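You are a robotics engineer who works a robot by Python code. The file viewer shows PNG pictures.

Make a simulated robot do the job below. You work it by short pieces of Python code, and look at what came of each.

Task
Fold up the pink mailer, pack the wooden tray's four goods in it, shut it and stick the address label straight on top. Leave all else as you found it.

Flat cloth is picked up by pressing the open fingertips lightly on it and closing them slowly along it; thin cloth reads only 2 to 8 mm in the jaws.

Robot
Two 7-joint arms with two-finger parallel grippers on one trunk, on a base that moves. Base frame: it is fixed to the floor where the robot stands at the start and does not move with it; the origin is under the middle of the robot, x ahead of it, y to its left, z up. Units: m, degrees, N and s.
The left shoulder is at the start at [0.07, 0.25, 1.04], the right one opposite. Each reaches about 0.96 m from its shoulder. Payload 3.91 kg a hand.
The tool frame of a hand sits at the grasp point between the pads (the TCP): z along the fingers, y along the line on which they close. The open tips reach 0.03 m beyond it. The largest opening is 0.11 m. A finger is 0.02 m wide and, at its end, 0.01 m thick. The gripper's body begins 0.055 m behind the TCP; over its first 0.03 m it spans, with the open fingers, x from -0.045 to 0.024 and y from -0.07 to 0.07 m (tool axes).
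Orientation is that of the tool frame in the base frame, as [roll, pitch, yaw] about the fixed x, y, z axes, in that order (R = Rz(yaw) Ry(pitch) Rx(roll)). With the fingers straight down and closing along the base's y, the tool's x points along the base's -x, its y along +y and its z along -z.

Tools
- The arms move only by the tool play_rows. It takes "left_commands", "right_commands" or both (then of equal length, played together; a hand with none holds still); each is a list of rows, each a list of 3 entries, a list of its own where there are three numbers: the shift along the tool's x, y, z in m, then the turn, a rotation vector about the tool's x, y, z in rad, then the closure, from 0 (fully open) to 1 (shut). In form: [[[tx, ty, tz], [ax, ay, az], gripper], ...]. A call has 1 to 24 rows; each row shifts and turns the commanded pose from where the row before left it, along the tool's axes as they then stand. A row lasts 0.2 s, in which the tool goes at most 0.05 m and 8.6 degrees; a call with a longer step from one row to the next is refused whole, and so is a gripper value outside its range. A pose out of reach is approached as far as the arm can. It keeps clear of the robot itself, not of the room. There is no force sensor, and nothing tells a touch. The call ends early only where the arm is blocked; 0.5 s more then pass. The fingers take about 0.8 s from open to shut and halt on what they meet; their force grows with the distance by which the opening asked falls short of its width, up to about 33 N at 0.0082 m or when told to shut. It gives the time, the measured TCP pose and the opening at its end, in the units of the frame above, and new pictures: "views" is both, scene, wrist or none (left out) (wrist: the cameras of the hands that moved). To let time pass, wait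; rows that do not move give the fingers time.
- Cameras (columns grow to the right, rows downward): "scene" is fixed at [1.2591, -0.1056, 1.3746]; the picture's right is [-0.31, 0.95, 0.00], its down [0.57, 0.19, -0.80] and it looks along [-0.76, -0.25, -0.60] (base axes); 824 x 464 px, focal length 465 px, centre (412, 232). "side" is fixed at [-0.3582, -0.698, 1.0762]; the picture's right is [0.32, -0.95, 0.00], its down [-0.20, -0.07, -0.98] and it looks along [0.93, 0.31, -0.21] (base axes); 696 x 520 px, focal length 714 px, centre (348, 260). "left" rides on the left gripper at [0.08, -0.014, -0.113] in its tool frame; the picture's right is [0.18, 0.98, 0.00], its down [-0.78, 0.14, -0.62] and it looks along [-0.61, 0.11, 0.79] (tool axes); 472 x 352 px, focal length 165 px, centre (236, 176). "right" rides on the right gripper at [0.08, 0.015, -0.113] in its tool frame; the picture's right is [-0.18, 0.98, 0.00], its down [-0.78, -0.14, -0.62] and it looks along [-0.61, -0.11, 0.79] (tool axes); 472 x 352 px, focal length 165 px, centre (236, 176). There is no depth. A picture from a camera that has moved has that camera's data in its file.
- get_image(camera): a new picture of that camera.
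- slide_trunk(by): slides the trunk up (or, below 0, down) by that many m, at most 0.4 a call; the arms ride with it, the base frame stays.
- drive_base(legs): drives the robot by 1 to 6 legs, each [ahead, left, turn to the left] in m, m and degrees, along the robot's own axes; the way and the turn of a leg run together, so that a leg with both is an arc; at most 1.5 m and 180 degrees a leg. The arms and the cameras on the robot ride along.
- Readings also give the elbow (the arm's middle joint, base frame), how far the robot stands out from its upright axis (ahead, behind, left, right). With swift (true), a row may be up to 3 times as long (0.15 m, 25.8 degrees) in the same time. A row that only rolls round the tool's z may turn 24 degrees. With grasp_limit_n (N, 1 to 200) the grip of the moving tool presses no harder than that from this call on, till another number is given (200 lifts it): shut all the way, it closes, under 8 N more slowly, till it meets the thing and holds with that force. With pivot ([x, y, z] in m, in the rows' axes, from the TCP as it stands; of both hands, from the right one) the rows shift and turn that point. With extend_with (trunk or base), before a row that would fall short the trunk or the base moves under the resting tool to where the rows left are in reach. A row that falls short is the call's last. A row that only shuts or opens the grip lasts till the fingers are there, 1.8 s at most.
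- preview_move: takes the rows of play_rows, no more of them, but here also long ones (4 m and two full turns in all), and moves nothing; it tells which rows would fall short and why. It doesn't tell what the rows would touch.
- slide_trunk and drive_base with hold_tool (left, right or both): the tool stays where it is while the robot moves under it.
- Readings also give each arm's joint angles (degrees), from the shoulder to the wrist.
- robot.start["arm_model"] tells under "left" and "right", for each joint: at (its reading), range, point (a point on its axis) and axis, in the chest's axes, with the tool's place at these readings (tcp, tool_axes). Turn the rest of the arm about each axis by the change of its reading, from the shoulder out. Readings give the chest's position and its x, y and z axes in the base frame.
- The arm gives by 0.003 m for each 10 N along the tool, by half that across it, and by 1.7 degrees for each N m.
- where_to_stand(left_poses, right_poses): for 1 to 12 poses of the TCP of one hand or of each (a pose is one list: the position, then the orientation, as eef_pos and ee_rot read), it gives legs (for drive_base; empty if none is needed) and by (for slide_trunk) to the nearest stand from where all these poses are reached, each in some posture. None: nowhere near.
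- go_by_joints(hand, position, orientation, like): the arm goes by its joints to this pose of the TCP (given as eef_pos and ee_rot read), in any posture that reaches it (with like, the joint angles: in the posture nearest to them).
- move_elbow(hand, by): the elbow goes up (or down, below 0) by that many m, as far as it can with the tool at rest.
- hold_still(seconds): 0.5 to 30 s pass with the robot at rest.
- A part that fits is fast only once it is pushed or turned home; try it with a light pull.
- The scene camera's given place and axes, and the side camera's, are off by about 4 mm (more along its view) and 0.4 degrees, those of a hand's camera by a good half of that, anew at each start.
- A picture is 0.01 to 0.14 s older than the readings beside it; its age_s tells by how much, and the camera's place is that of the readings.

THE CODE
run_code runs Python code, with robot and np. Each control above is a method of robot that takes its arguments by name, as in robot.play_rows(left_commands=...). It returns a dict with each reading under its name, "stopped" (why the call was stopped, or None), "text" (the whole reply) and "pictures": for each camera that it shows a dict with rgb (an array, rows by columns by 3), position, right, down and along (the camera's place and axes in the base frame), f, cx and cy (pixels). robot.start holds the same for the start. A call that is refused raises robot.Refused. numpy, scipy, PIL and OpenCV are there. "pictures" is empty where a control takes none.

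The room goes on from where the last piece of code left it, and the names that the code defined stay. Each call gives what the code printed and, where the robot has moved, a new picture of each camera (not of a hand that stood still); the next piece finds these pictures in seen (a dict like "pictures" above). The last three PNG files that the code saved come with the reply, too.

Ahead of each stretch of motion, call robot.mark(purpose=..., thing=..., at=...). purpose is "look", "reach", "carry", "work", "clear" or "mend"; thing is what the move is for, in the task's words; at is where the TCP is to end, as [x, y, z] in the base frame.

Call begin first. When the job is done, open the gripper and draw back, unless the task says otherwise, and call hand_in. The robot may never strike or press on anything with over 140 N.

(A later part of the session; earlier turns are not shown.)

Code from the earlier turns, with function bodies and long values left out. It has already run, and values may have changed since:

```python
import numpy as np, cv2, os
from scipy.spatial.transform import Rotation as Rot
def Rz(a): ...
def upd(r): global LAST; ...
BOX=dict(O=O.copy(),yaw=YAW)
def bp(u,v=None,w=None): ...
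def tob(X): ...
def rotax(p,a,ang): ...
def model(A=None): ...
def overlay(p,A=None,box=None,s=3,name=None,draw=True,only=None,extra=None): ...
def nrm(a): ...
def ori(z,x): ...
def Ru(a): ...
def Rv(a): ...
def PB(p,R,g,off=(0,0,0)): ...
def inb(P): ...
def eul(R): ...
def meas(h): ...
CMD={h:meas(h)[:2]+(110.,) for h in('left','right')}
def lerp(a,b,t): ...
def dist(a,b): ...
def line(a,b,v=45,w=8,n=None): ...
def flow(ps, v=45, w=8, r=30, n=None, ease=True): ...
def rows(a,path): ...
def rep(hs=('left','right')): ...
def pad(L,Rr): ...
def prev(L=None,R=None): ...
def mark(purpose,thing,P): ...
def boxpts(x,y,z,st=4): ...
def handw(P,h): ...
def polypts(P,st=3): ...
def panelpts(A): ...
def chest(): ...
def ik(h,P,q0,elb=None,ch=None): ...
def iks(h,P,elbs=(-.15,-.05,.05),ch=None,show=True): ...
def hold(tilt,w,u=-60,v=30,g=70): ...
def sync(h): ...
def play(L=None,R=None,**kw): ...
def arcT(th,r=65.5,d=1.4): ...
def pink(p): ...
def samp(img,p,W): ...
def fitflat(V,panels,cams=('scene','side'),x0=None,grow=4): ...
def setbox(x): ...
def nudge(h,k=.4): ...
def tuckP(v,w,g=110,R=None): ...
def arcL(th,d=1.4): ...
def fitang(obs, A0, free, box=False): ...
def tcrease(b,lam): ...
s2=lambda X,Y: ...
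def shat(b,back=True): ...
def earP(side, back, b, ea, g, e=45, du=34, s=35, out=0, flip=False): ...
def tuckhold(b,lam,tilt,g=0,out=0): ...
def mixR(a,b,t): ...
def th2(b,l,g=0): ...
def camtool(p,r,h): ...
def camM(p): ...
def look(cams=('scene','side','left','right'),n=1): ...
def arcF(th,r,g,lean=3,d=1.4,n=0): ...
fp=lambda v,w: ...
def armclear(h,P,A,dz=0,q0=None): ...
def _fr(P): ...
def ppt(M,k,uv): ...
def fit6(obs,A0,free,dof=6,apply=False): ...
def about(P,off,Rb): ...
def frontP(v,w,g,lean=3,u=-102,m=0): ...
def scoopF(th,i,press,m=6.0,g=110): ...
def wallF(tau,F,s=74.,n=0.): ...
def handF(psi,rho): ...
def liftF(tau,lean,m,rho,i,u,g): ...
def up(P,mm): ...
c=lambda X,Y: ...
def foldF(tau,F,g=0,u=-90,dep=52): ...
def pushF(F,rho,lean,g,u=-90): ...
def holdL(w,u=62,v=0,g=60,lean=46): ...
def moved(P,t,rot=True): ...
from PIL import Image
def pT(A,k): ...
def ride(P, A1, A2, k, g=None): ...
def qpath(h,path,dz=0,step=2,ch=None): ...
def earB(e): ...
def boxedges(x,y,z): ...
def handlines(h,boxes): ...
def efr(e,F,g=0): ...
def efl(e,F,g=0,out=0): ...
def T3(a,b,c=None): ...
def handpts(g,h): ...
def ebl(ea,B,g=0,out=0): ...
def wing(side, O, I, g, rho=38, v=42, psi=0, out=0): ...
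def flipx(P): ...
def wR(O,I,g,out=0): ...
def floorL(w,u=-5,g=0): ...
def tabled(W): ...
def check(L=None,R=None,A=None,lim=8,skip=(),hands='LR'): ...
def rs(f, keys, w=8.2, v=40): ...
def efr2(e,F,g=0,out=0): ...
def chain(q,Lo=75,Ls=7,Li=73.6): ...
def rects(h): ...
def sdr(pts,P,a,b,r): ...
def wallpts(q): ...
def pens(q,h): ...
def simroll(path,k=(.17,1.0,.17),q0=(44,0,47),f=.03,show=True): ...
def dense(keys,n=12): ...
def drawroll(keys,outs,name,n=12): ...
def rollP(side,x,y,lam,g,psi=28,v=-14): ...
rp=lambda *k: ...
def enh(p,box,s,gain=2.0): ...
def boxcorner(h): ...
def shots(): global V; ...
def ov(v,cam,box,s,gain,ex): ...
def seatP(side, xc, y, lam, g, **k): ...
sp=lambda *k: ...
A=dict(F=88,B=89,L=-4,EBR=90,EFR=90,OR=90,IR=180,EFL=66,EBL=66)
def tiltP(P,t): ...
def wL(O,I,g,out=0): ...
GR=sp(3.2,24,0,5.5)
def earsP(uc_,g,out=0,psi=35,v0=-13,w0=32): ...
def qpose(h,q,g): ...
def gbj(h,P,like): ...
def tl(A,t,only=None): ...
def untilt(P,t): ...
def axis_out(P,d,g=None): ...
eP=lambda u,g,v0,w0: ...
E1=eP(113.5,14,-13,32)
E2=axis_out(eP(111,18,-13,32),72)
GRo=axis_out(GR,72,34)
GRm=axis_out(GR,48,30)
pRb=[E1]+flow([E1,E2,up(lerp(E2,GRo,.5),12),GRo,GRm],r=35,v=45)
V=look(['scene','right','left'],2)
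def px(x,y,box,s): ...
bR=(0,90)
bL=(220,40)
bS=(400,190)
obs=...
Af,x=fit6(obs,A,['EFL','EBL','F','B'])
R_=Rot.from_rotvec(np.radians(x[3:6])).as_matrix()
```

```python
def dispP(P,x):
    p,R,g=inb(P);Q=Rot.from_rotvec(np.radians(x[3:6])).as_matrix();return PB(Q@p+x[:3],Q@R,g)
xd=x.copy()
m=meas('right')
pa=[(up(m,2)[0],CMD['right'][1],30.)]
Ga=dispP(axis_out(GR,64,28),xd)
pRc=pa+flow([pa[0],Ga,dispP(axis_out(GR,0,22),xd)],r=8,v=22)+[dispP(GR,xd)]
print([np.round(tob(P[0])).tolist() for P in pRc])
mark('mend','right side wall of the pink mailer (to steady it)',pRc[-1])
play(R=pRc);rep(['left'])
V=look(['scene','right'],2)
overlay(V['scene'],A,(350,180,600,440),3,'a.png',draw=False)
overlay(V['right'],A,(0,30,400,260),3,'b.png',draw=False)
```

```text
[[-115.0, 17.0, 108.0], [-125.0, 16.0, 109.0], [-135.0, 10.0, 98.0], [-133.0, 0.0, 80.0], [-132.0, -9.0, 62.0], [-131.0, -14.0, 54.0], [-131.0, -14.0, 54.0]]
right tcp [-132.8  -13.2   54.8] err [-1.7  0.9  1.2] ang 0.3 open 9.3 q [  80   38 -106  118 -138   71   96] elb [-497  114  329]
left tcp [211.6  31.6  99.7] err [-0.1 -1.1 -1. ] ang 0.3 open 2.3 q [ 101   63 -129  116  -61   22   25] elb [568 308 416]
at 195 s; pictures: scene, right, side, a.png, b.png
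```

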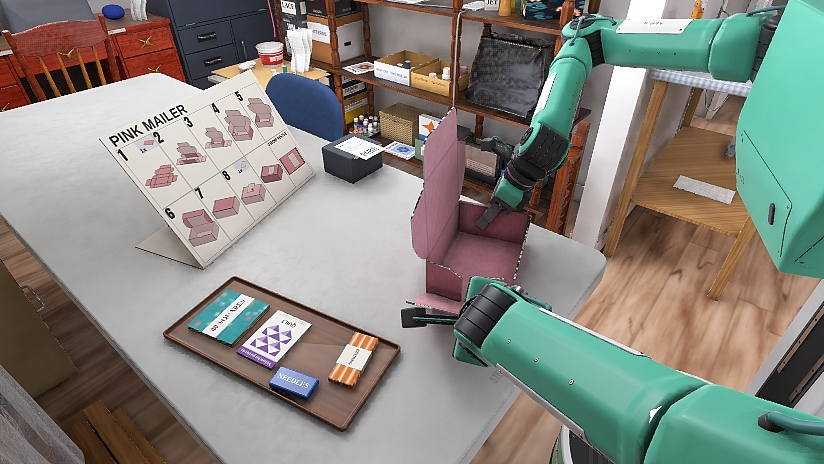

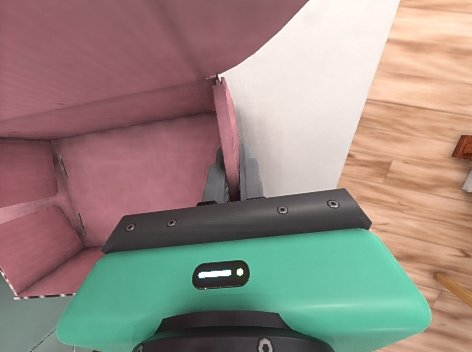

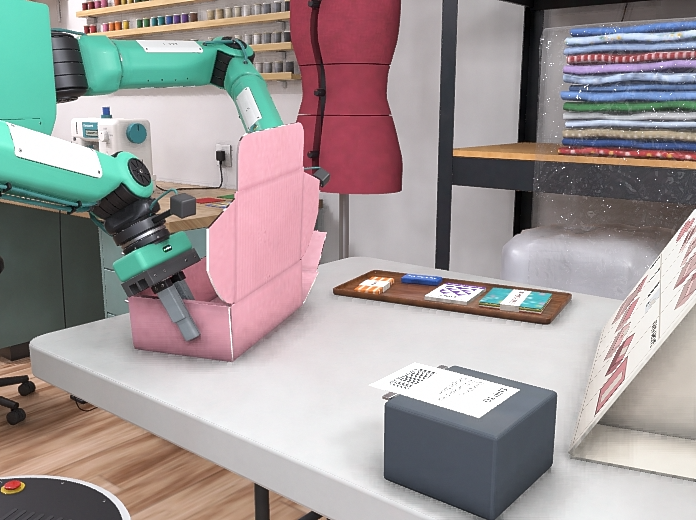

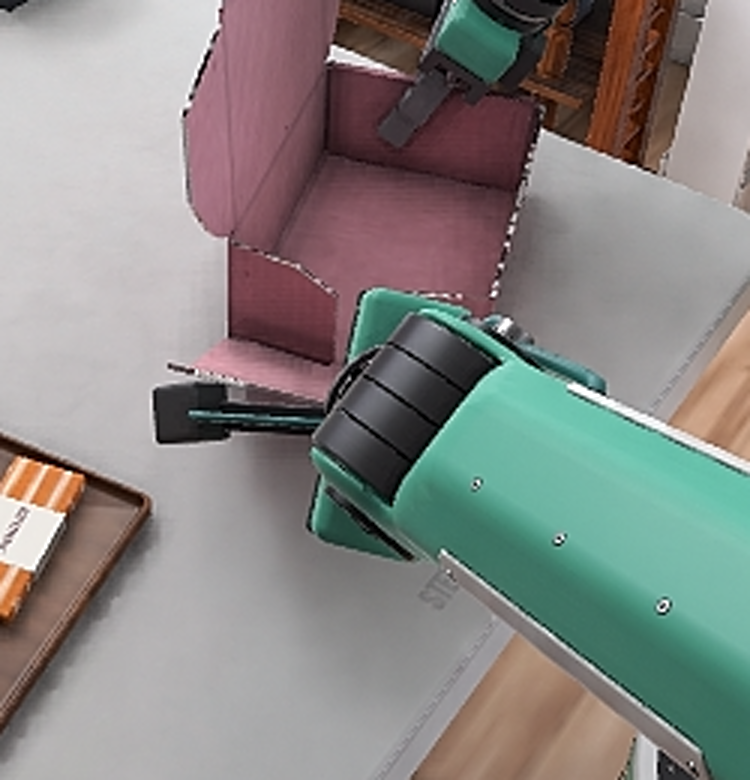

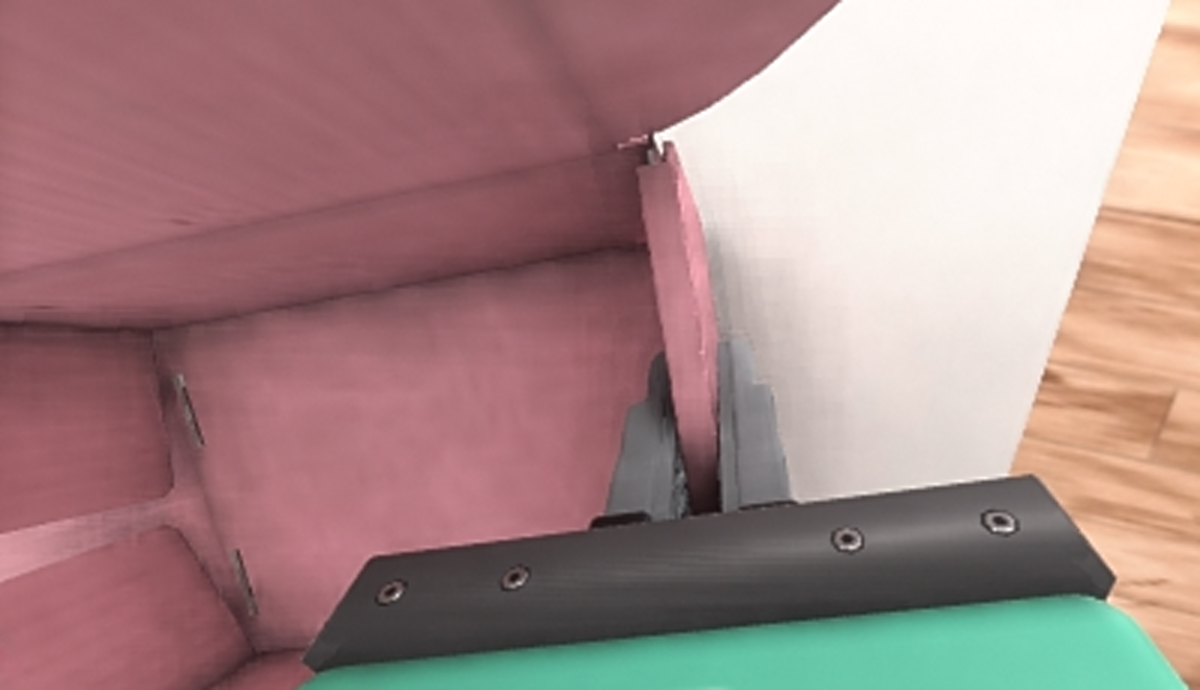

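```python
P47=CMD['left']
BOX['O']=bp(-1.5,-3.7,0);BOX['yaw']+=0.85
GR=sp(3.2,24,0,5.5)
def lw(O,I,g=0): return ride(P47,{'OL':47,'IL':0},{'OL':O,'IL':I},'IL',g)
pR=line(CMD['right'],GR,n=3)+[GR]
pL=[lw(47,0),lw(49,0),lw(55,0),lw(62,0)]
mark('work','left side wall of the pink mailer',pL[-1])
play(L=pL,R=pR)
A.update(OL=62)
V=look(['scene','right','left'],2)
overlay(V['scene'],A,(350,180,600,440),3,'a.png')
overlay(V['right'],A,(0,30,400,260),3,'b.png')
overlay(V['left'],A,(140,0,440,230),3,'c.png')
```

```text
left tcp [184.2  33.1 123. ] err [ 0.2 -0.1  0.6] ang 0.5 open 2.3 q [ 110   54 -132  121  -94   31   64] elb [546 262 465]
right tcp [-116.8   -8.2   54.5] err [-3.5  0.6  0.5] ang 0.4 open 9.3 q [  81   33 -107  116 -136   76   97] elb [-467  108  333]
at 197 s; pictures: scene, right, left, side, a.png, b.png, c.png
```

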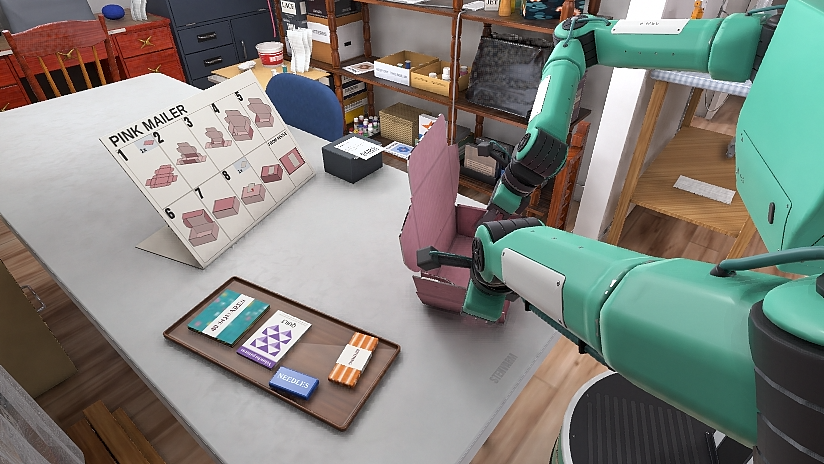

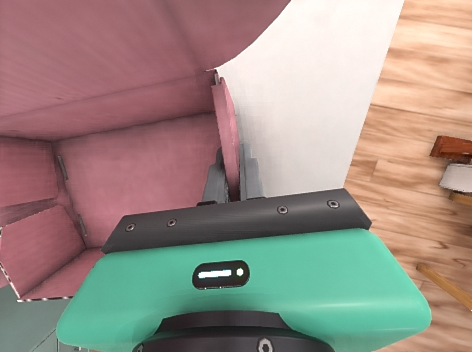

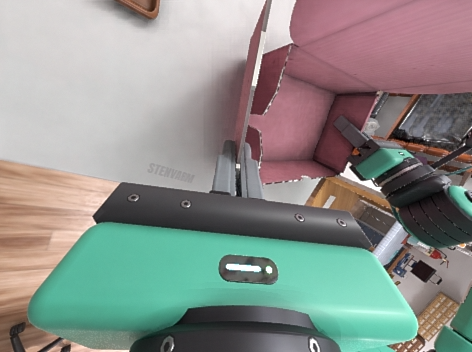

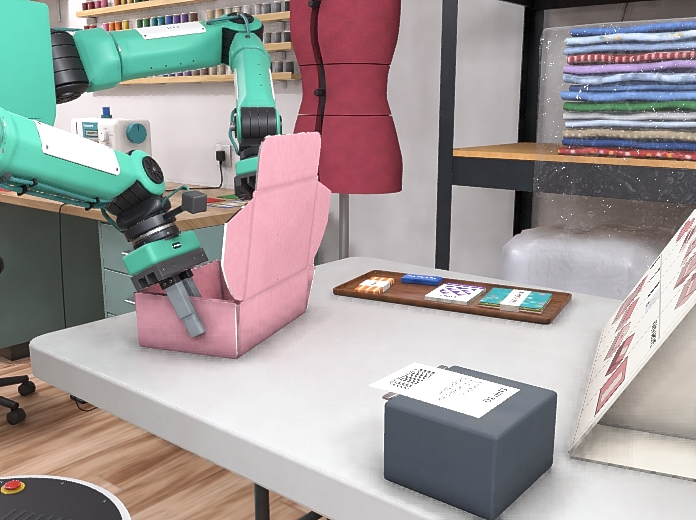

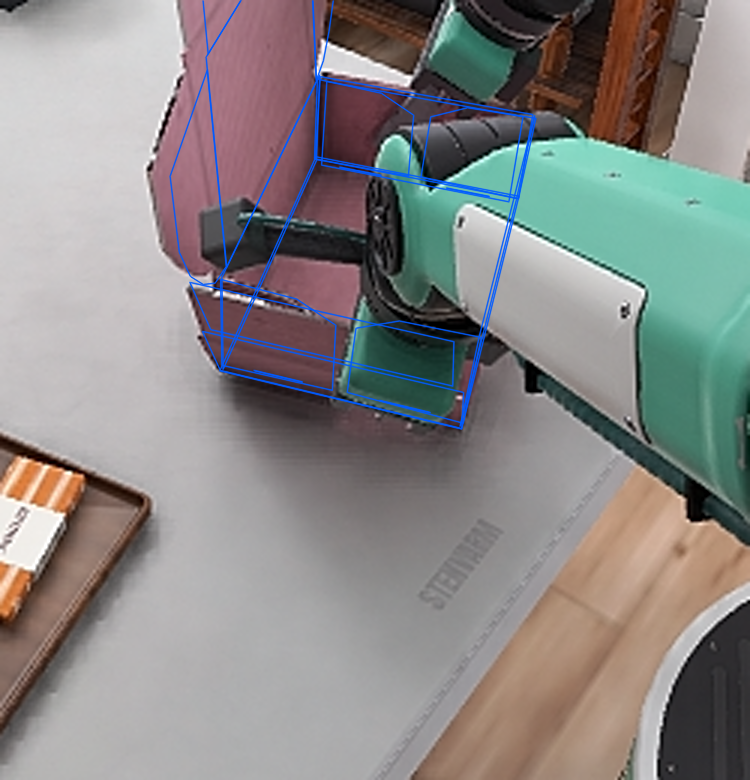

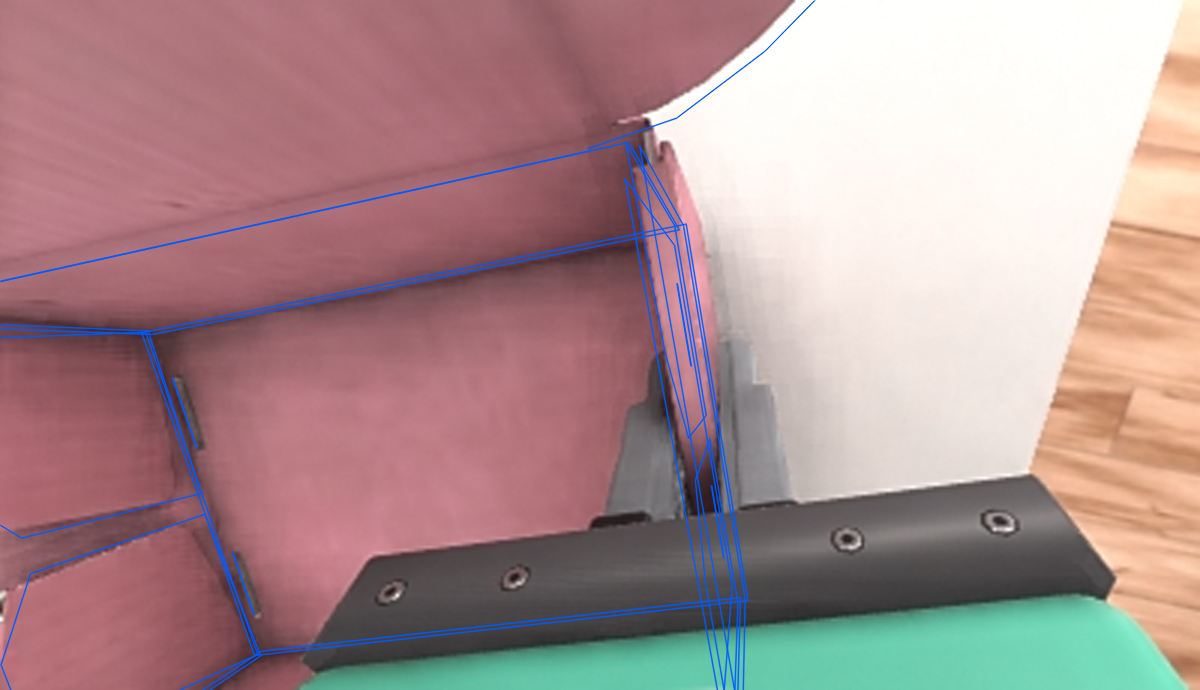

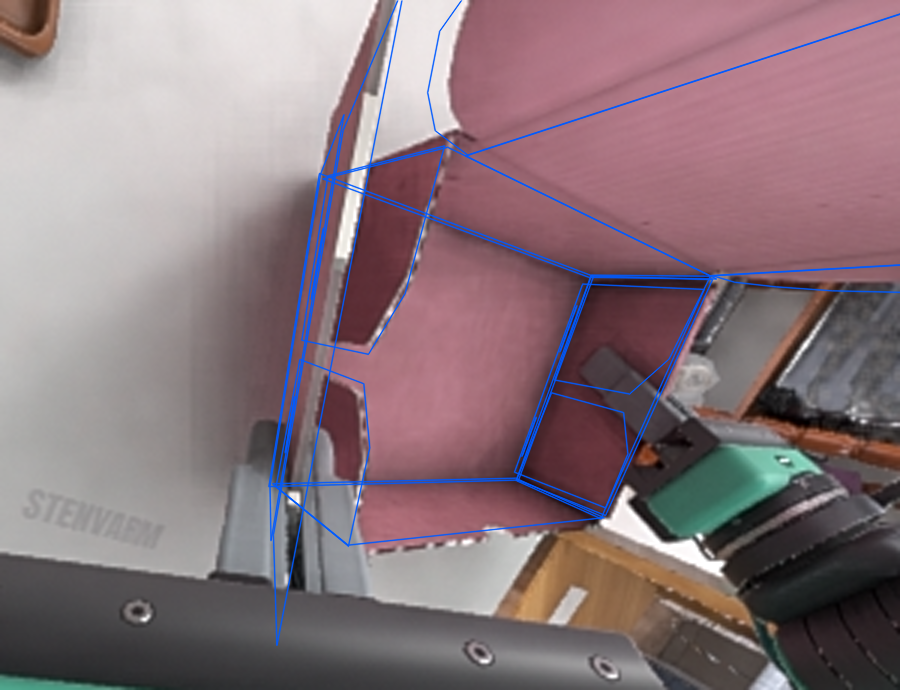

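```python
V=look(['scene','right','left','side'],4)
Image.fromarray(enh(V['right'],(0,120,130,310),6,1.7)).save('a.png')
Image.fromarray(enh(V['left'],(220,20,360,200),6,1.5)).save('b.png')
im1=enh(V['scene'],(395,240,515,340),7,1.5);im2=overlay(V['scene'],A,(395,240,515,340),7)
Image.fromarray(np.vstack([im1,im2])).save('c.png')
```

```text
at 197 s; pictures: a.png, b.png, c.png
```

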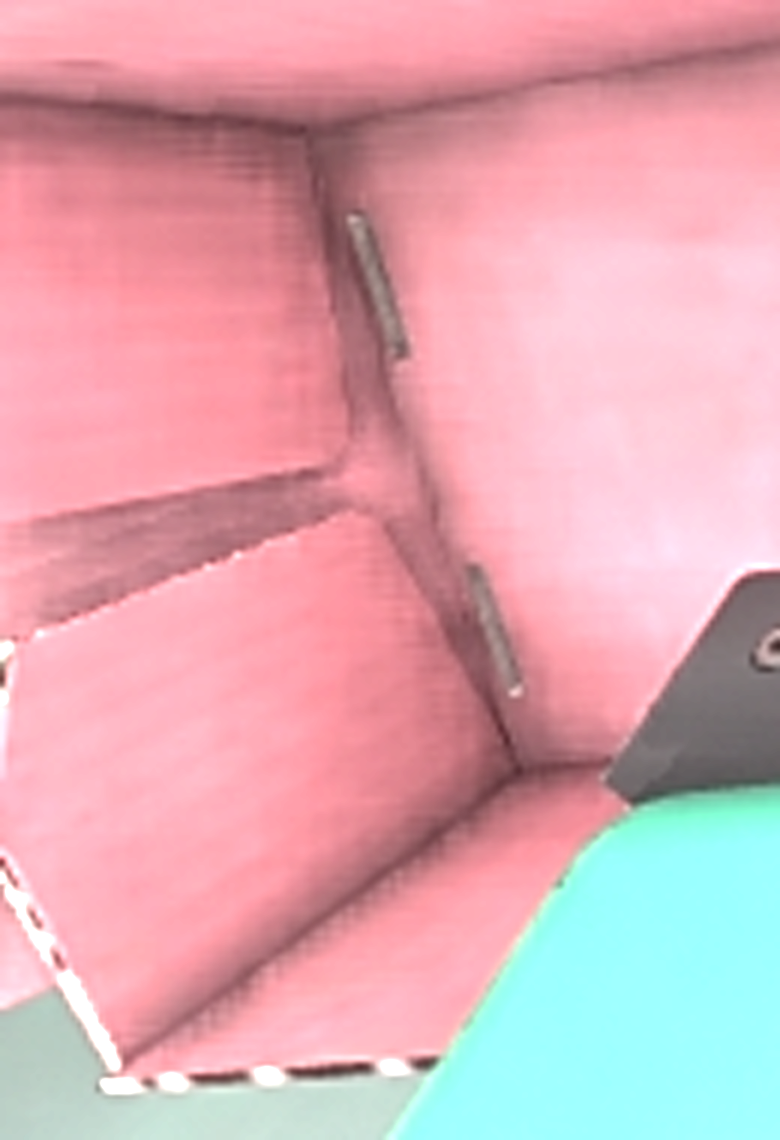

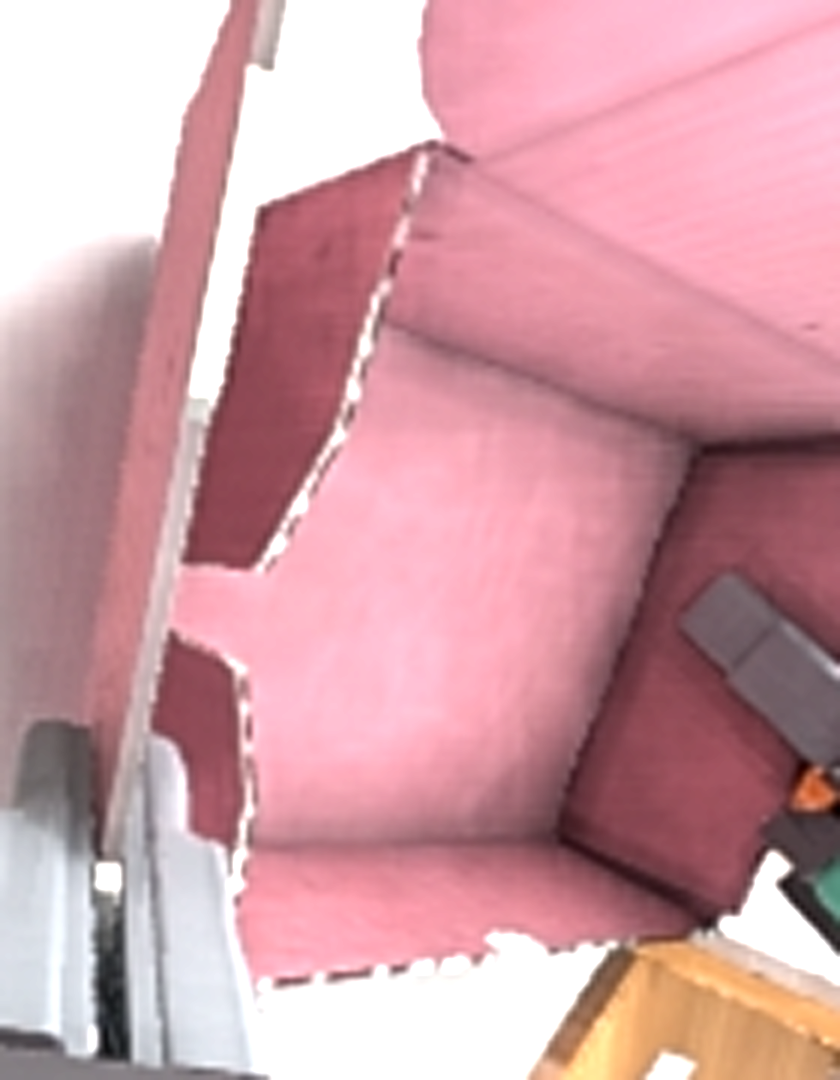

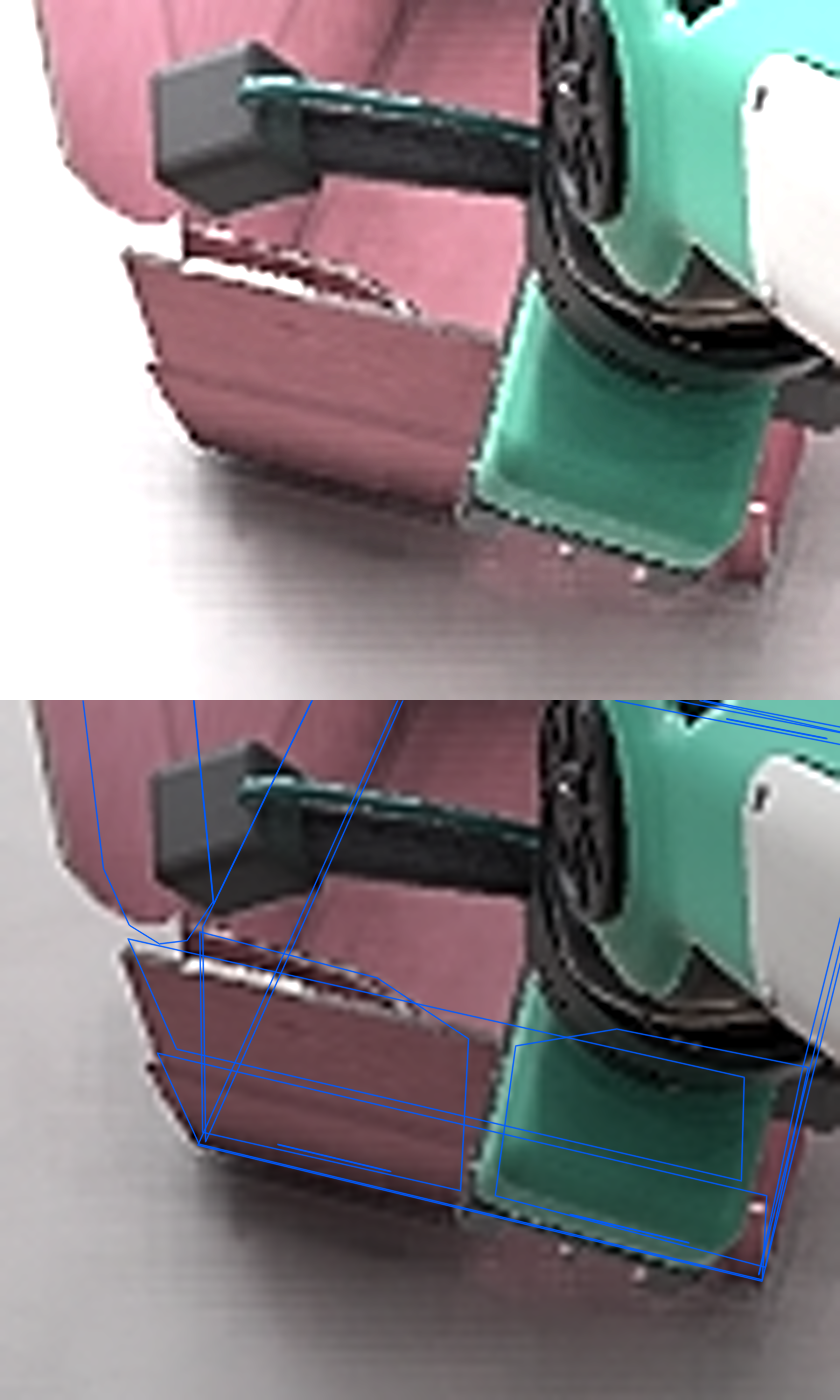

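```python
ks=[(69,0),(76,0),(83,0),(89,0),(90,5),(87,14),(80,27),(70,42),(61,55),(54,65),(51,70)]
pL=[lw(O,I) for O,I in ks]
prev(L=pL)
check(L=pL,A=[{**A,'OL':O,'IL':I} for O,I in ks],lim=20,hands='L',skip=('IL','OL'))
mark('work','left side wall of the pink mailer',pL[-1])
play(L=pL[:5]);rep(['right'])
A.update(OL=90,IL=5)
V=look(['scene','right','left'],2)
overlay(V['scene'],A,(350,180,600,440),3,'a.png')
overlay(V['right'],A,(0,30,400,320),3,'b.png')
overlay(V['left'],A,(140,0,440,230),3,'c.png')
```

```text
preview: every row is in reach
clear: {'L-R': (36.6, 10)}
left tcp [112.   31.6 141.6] err [-0.5 -1.7  2. ] ang 0.3 open 2.3 q [ 111   29 -125  120 -102   64   88] elb [413 153 510]
right tcp [-115.8   -7.9   56.1] err [-2.5  0.8  2.1] ang 0.6 open 9.3 q [  81   33 -107  116 -136   76   97] elb [-468  108  334]
at 198 s; pictures: scene, left, side, a.png, b.png, c.png
```

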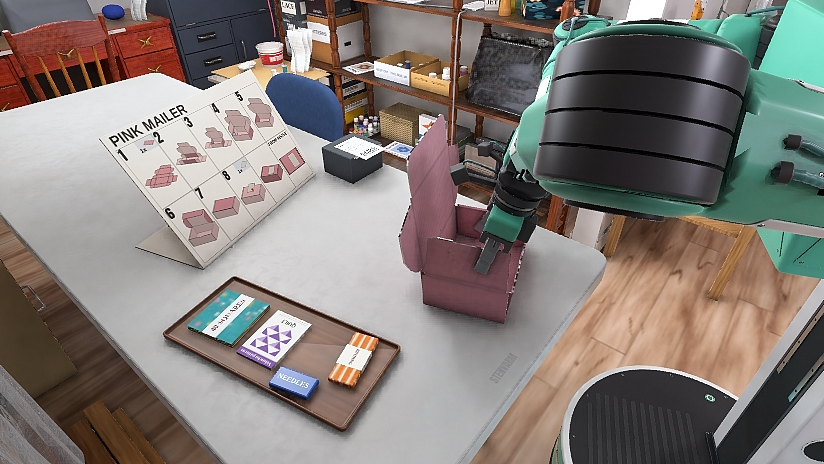

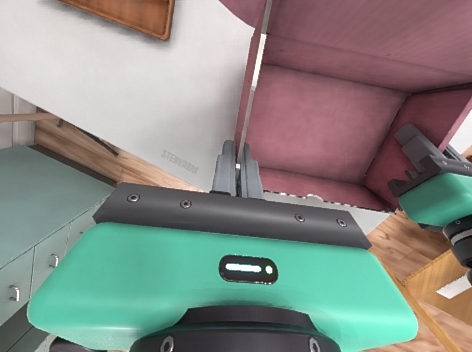

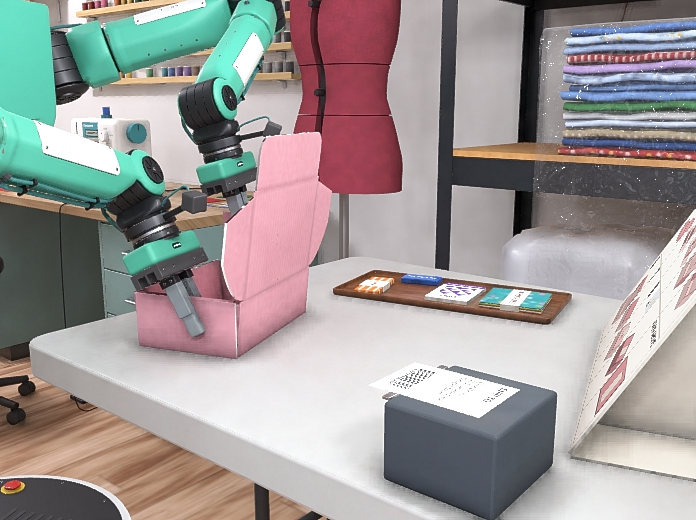

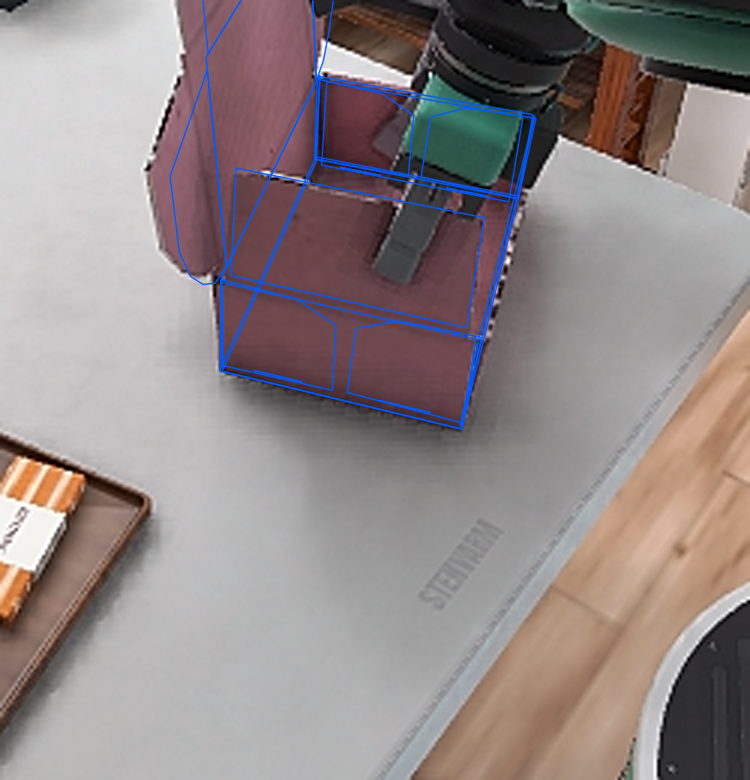

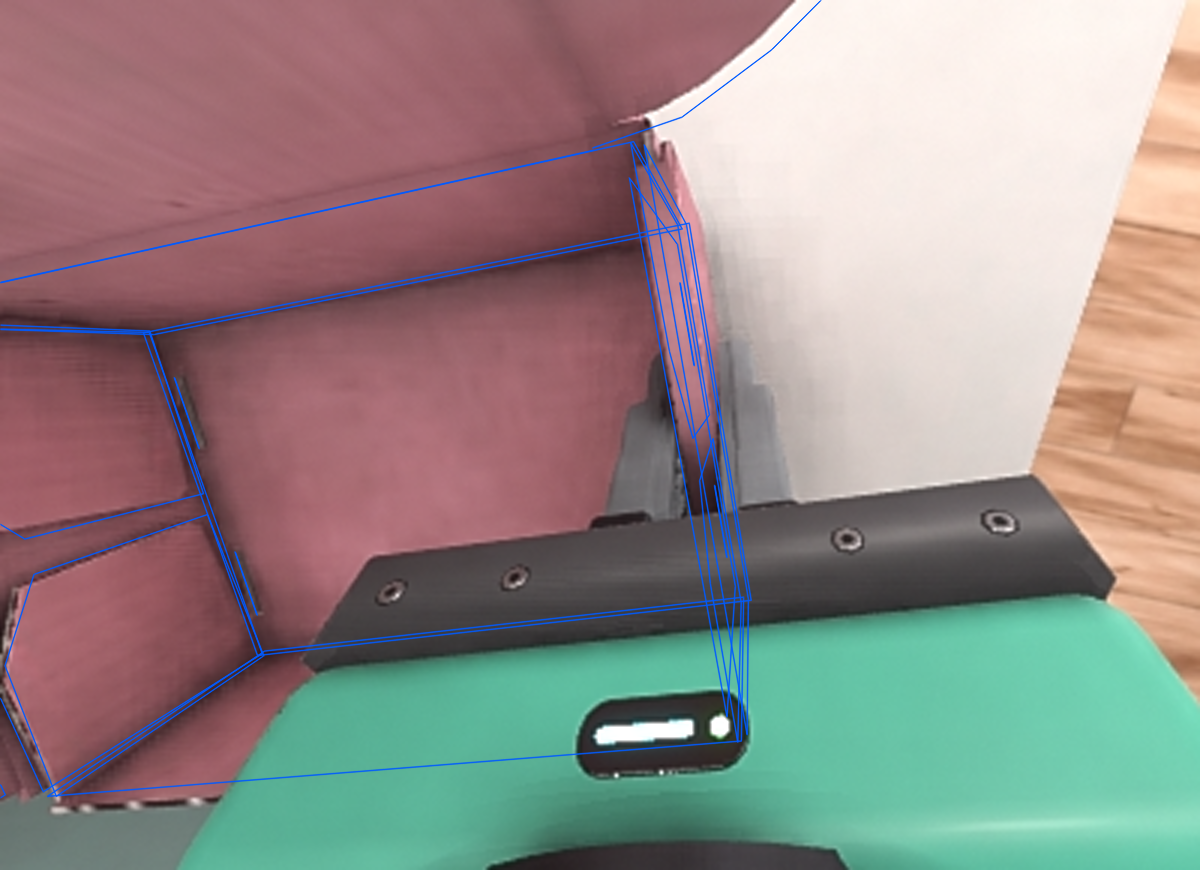

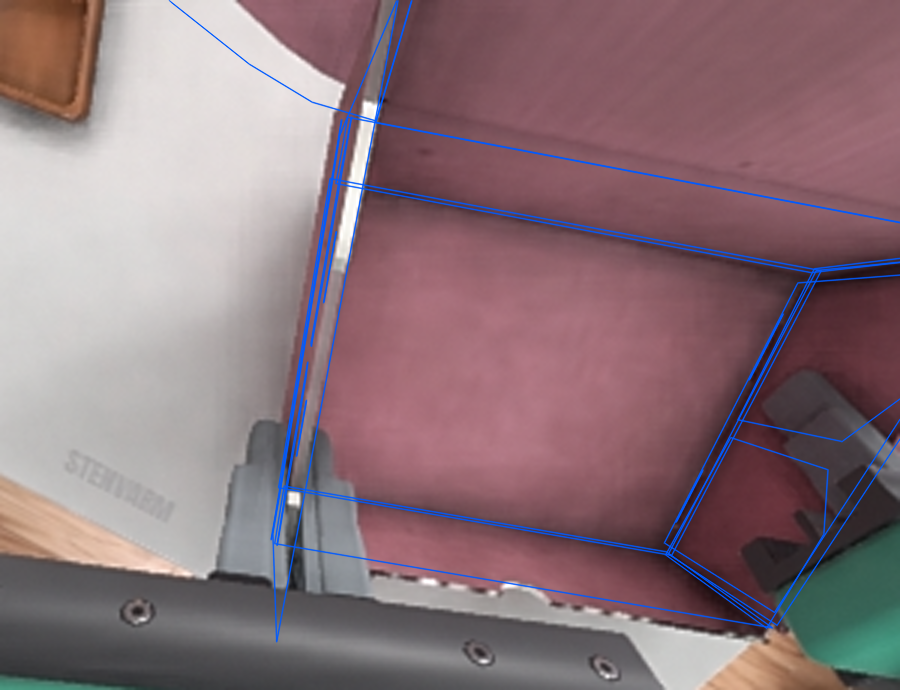

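```python
play(L=pL[5:]);rep(['right'])
A.update(OL=51,IL=70,B=86.5,F=87)
V=look(['scene','right','left'],2)
overlay(V['scene'],A,(350,180,600,440),3,'a.png')
overlay(V['right'],A,(0,30,400,320),3,'b.png')
overlay(V['left'],A,(100,0,440,230),3,'c.png')
```

```text
left tcp [133.5  32.2 117. ] err [ 0.  -1.1  1.6] ang 0.4 open 2.3 q [ 108   16 -130  115 -102   83   90] elb [332 115 502]
right tcp [-115.8   -8.    56. ] err [-2.5  0.7  2. ] ang 0.4 open 9.3 q [  81   33 -107  116 -136   76   97] elb [-467  107  332]
at 200 s; pictures: scene, left, side, a.png, b.png, c.png
```

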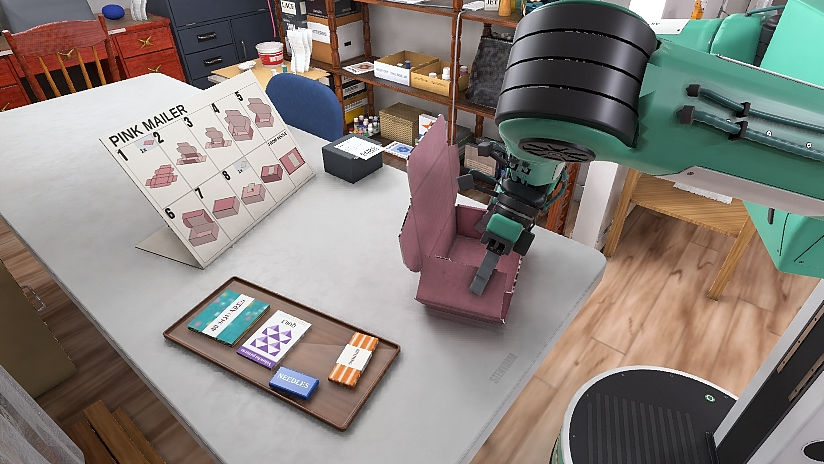

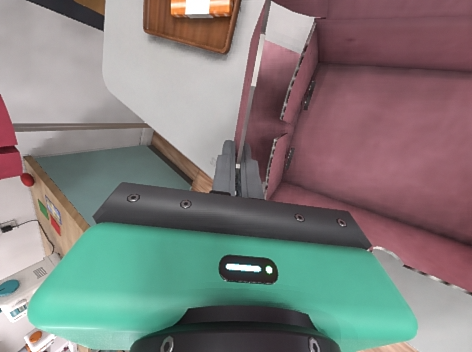

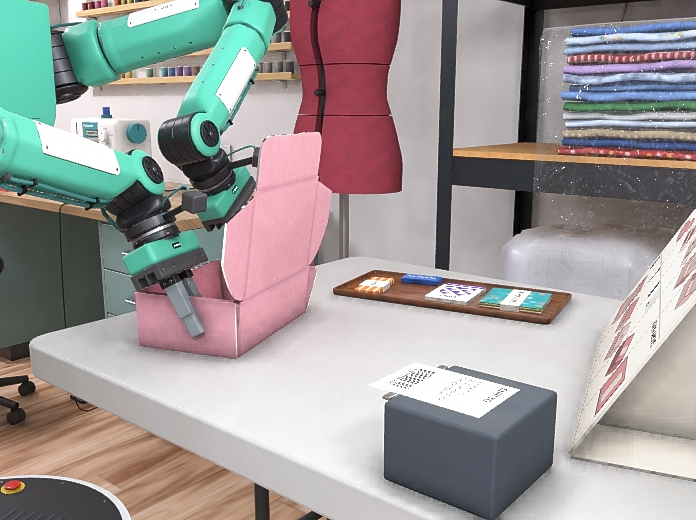

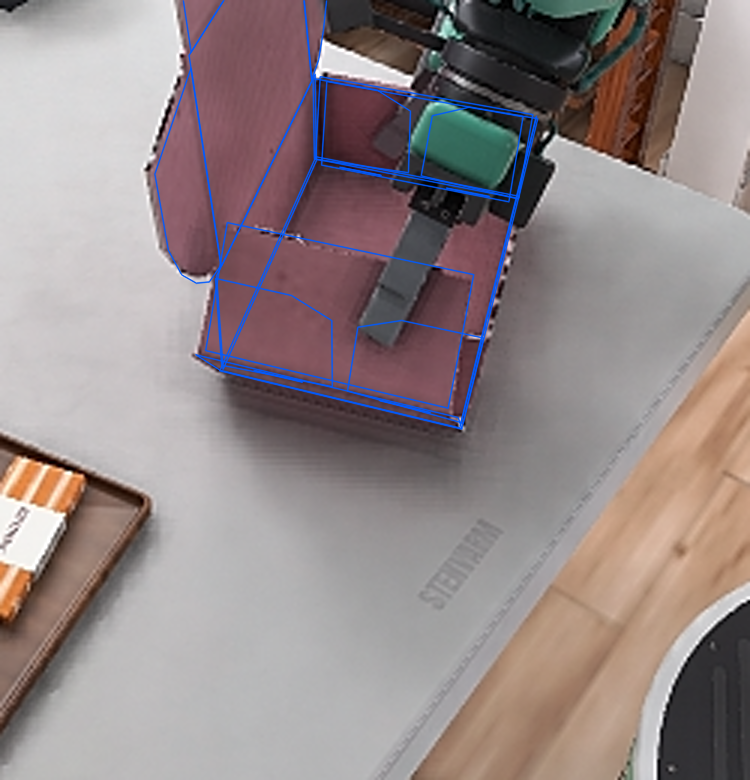

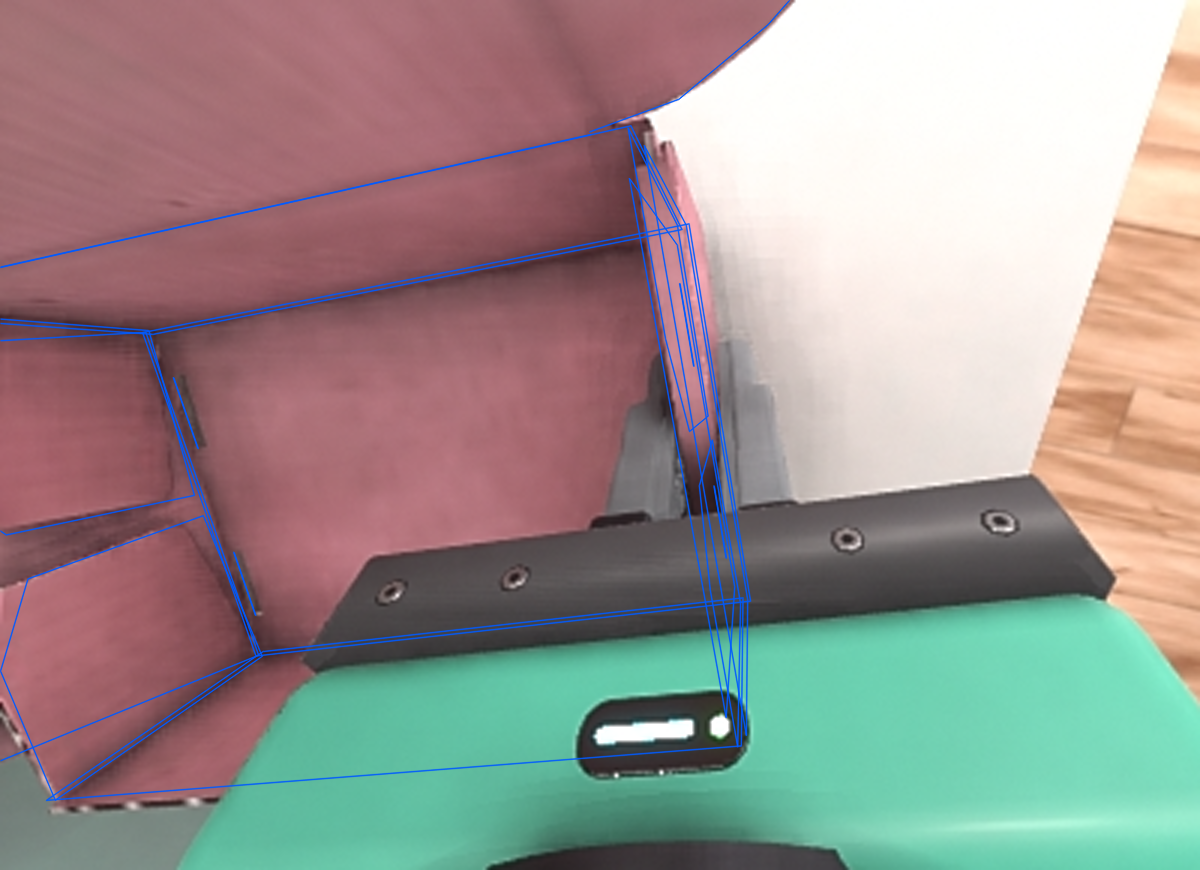

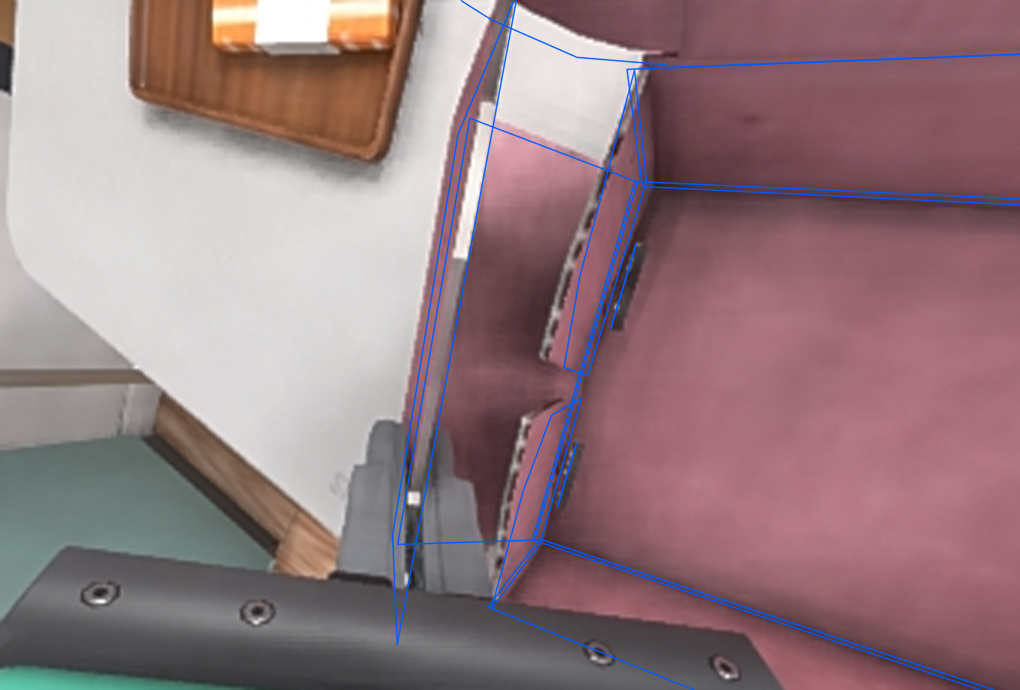

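```python
rl=lambda *k: rollP(1,*k)
rel=[lw(50,64,14),axis_out(lw(48,57,24),10),axis_out(lw(46,50,32),30),axis_out(lw(44,43,40),56)]
M1=rl(-125,128,22,62);S0=rl(-150,56,41,70)
pL=rel+flow([rel[-1],M1,rl(-152,85,36,70),S0],r=30,v=42)[1:]
print(len(pL),[np.round(dist(a,b),0).tolist() for a,b in zip([CMD['left']]+pL,pL)])
for O,I in[(43,31),(38,24),(48,40)]:
    check(L=pL[3:],A={**A,'OL':O,'IL':I},lim=25,hands='L')
qpath('left',pL)
prev(L=pL)
```

```text
10 [[8.0, 7.0], [14.0, 9.0], [23.0, 9.0], [30.0, 9.0], [32.0, 11.0], [21.0, 7.0], [20.0, 7.0], [23.0, 7.0], [28.0, 7.0], [18.0, 3.0]]
clear: {'L-R': (189.3, 0), 'L.f-/IL': (12.1, 0), 'L.f+/IL': (9.8, 4)}
clear: {'L-R': (189.3, 0), 'L.f-/IL': (18.5, 1), 'L.f+/IL': (0.6, 6)}
clear: {'L-R': (189.3, 0), 'L.f+/IL': (9.0, 1)}
0 [ 109   21 -129  116 -104   77   89] err 0.0 [365 125 502]
2 [ 112   37 -126  123 -104   66   83] err 0.0 [459 180 502]
4 [ 117   50 -131  124 -105   47   77] err 0.0 [527 252 502]
6 [ 121   54 -142  121 -110   27   78] err 0.0 [546 280 502]
8 [ 116   59 -147  115  -82    8   47] err 0.0 [566 299 471]
9 [ 113   59 -147  113  -49    5   14] err 0.0 [566 294 459]
preview: every row is in reach
at 200 s; pictures: scene, side
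```

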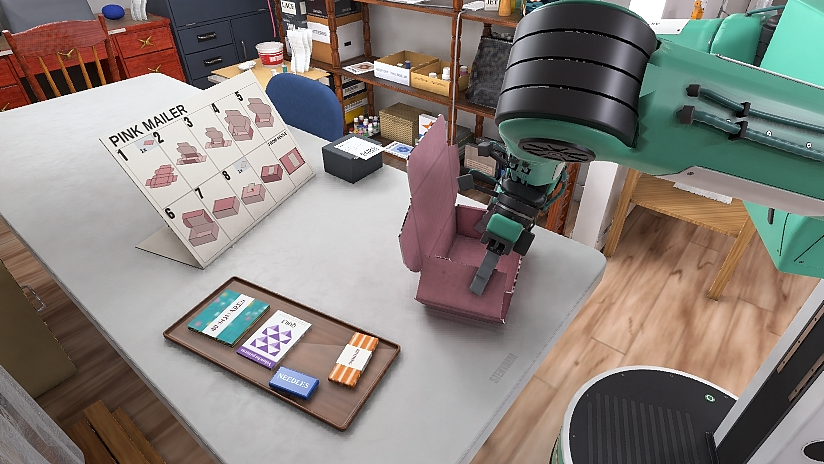

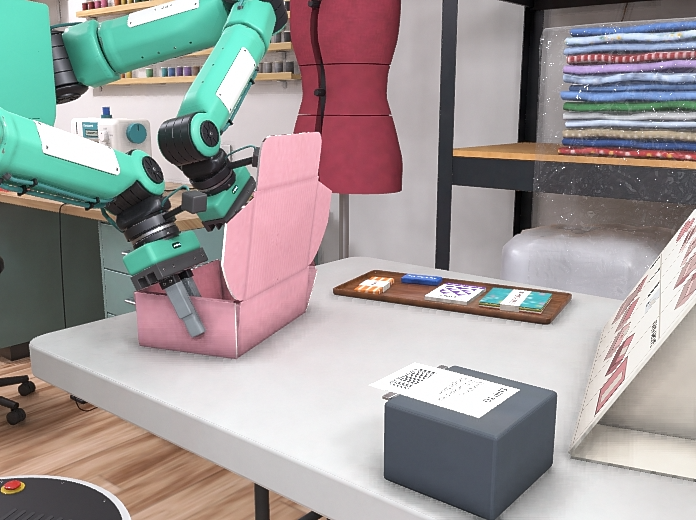

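```python
rl=lambda x,y,lam,g,psi=28,v=-14: rollP(1,x,y,lam,g,psi=psi,v=v)
rel=[lw(50,64,14),axis_out(lw(48,58,24),10),axis_out(lw(46,52,32),28),axis_out(lw(44,46,40),50)]
M1=rl(-135,130,20,62,14,0);S0=rl(-152,56,39,70,12,0)
pL=rel+flow([rel[-1],M1,rl(-158,88,34,70,12,0),S0],r=30,v=42,ease=False)
print(len(pL),[np.round(dist(a,b),0).tolist() for a,b in zip([CMD['left']]+pL,pL)])
for O,I in[(43,31),(38,24),(48,40)]:
    check(L=pL[3:],A={**A,'OL':O,'IL':I},lim=25,hands='L')
K4=[(-152,56,39,70,12,0),(-125,62,39,70,15,-3),(-90,68,38,70,19,-7),(-55,68,38,70,24,-11),(-25,62,38,70,28,-14),(-3,54,36,68,28,-14),(-2.5,53,29,63,28,-14),(-2,52,22,58.5,28,-14),(-2,50,15,55,28,-14),(-2,48,8,51.5,28,-14),(-2,44,2,46,28,-14),(-2,39,0,40,28,-14),(-2,34,0,33,28,-14),(-2,30,0,26,28,-14)]
pRoll=[rl(*k) for k in K4]
qpath('left',pL+pRoll)
check(L=pRoll,A=A,lim=25,hands='L',skip=('IL','OL'))
```

```text
9 [[8.0, 7.0], [13.0, 8.0], [20.0, 8.0], [25.0, 8.0], [30.0, 8.0], [29.0, 8.0], [24.0, 8.0], [26.0, 8.0], [36.0, 7.0]]
clear: {'L-R': (180.5, 0), 'L.f-/IL': (7.1, 0), 'L.f+/IL': (11.2, 4)}
clear: {'L-R': (180.5, 0), 'L.f-/IL': (17.2, 1), 'L.f+/IL': (0.4, 5)}
clear: {'L-R': (180.5, 0), 'L.f+/IL': (4.9, 1), 'L.f-/IL': (22.9, 0)}
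0 [ 109   21 -129  116 -104   77   89] err 0.0 [365 125 502]
2 [ 111   35 -126  122 -104   67   84] err 0.0 [449 173 502]
4 [ 116   48 -129  122  -97   52   71] err 0.0 [517 239 502]
6 [ 120   54 -139  114  -74   35   44] err 0.0 [544 276 502]
8 [ 114   55 -147  106  -31   25    0] err 0.0 [549 271 475]
10 [ 115   53 -147  109  -35   18    6] err 0.0 [540 261 482]
12 [ 115   44 -147  117 -143    6  120] err 0.0 [500 218 500]
14 [ 109   38 -141  118 -164   19  143] err 0.0 [467 180 480]
16 [ 111   30 -141  118 -144   30  126] err 0.0 [423 155 502]
18 [ 110   24 -138  117 -132   43  115] err 0.0 [385 134 502]
20 [ 109   19 -139  115 -128   49  112] err 0.0 [354 121 502]
22 [ 109   19 -141  115 -130   47  114] err 0.0 [352 120 502]
clear: {'L-R': (101.3, 10), 'L.f-/EFL': (7.2, 13), 'L.f-/EBL': (5.0, 12), 'L.box/EFL': (19.5, 13), 'L.f+/EFL': (21.6, 13), 'L.f+/EBL': (21.0, 13)}
at 200 s; pictures: none, as the robot has not moved
```

```python
K4=[(-152,56,39,70,10,0),(-125,62,39,70,10,0),(-90,68,38,70,10,0),(-55,68,38,70,10,0),(-25,62,38,70,10,0),(-3,54,36,68,10,0),(-2.5,53,29,63,12,-1),(-2,52,22,58.5,15,-3),(-2,50,15,55,18.5,-6),(-2,48,8,51.5,22,-9),(-2,44,2,46,25.5,-12),(-2,39,0,40,28,-14),(-2,34,0,33,28,-14),(-2,30,0,26,28,-14)]
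pRoll=[rl(*k) for k in K4]
M1=rl(-138,130,20,62,12,4);S0=pRoll[0]
pL=rel+flow([rel[-1],M1,rl(-162,90,34,70,10,0),S0],r=30,v=42,ease=False)
qpath('left',pL+pRoll[1:])
check(L=pRoll,A=A,lim=25,hands='L',skip=('IL','OL'))
print([np.round(dist(a,b),1).tolist() for a,b in zip([CMD['left']]+pL+pRoll,pL+pRoll)])
prev(L=pL+pRoll[1:])
```

```text
0 [ 109   21 -129  116 -104   77   89] err 0.0 [365 125 502]
2 [ 111   35 -126  122 -104   67   84] err 0.0 [449 173 502]
4 [ 116   47 -128  122  -97   54   71] err 0.0 [514 235 502]
6 [ 119   53 -136  115  -78   41   49] err 0.0 [540 271 502]
8 [ 120   54 -147  108  -45   30   15] err 0.0 [545 277 499]
10 [ 115   51 -147  107  -30   24    1] err 0.0 [533 252 486]
12 [ 114   42 -145  110  -35   17   14] err 0.0 [492 211 502]
14 [ 112   34 -143  110  -49   12   33] err 0.0 [449 173 502]
16 [ 111   31 -139  113 -103   25   87] err 0.0 [429 159 502]
18 [ 110   25 -137  115 -120   41  104] err 0.0 [390 136 502]
20 [ 109   19 -139  115 -128   49  112] err 0.0 [354 121 502]
22 [ 109   19 -141  115 -130   47  114] err 0.0 [352 120 502]
clear: {'L-R': (101.4, 10), 'L.f-/EFL': (7.2, 13), 'L.f-/EBL': (5.0, 12), 'L.cam/DL': (16.8, 5), 'L.box/EFL': (19.5, 13), 'L.f+/EFL': (21.6, 13), 'L.f+/EBL': (21.0, 13)}
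[[8.4, 7.0], [13.1, 8.0], [20.2, 8.0], [25.3, 8.0], [25.6, 6.7], [25.5, 6.7], [22.6, 6.7], [20.8, 6.7], [22.9, 6.7], [32.4, 5.9], [0.0, 0.0], [27.7, 0.0], [36.3, 1.0], [35.0, 0.0], [30.6, 0.0], [24.5, 2.0], [5.1, 7.3], [5.0, 7.6], [5.6, 7.8], [5.6, 7.8], [6.8, 6.9], [6.3, 3.2], [6.1, 0.0], [5.3, 0.0]]
preview: every row is in reach
at 200 s; pictures: scene, side
```

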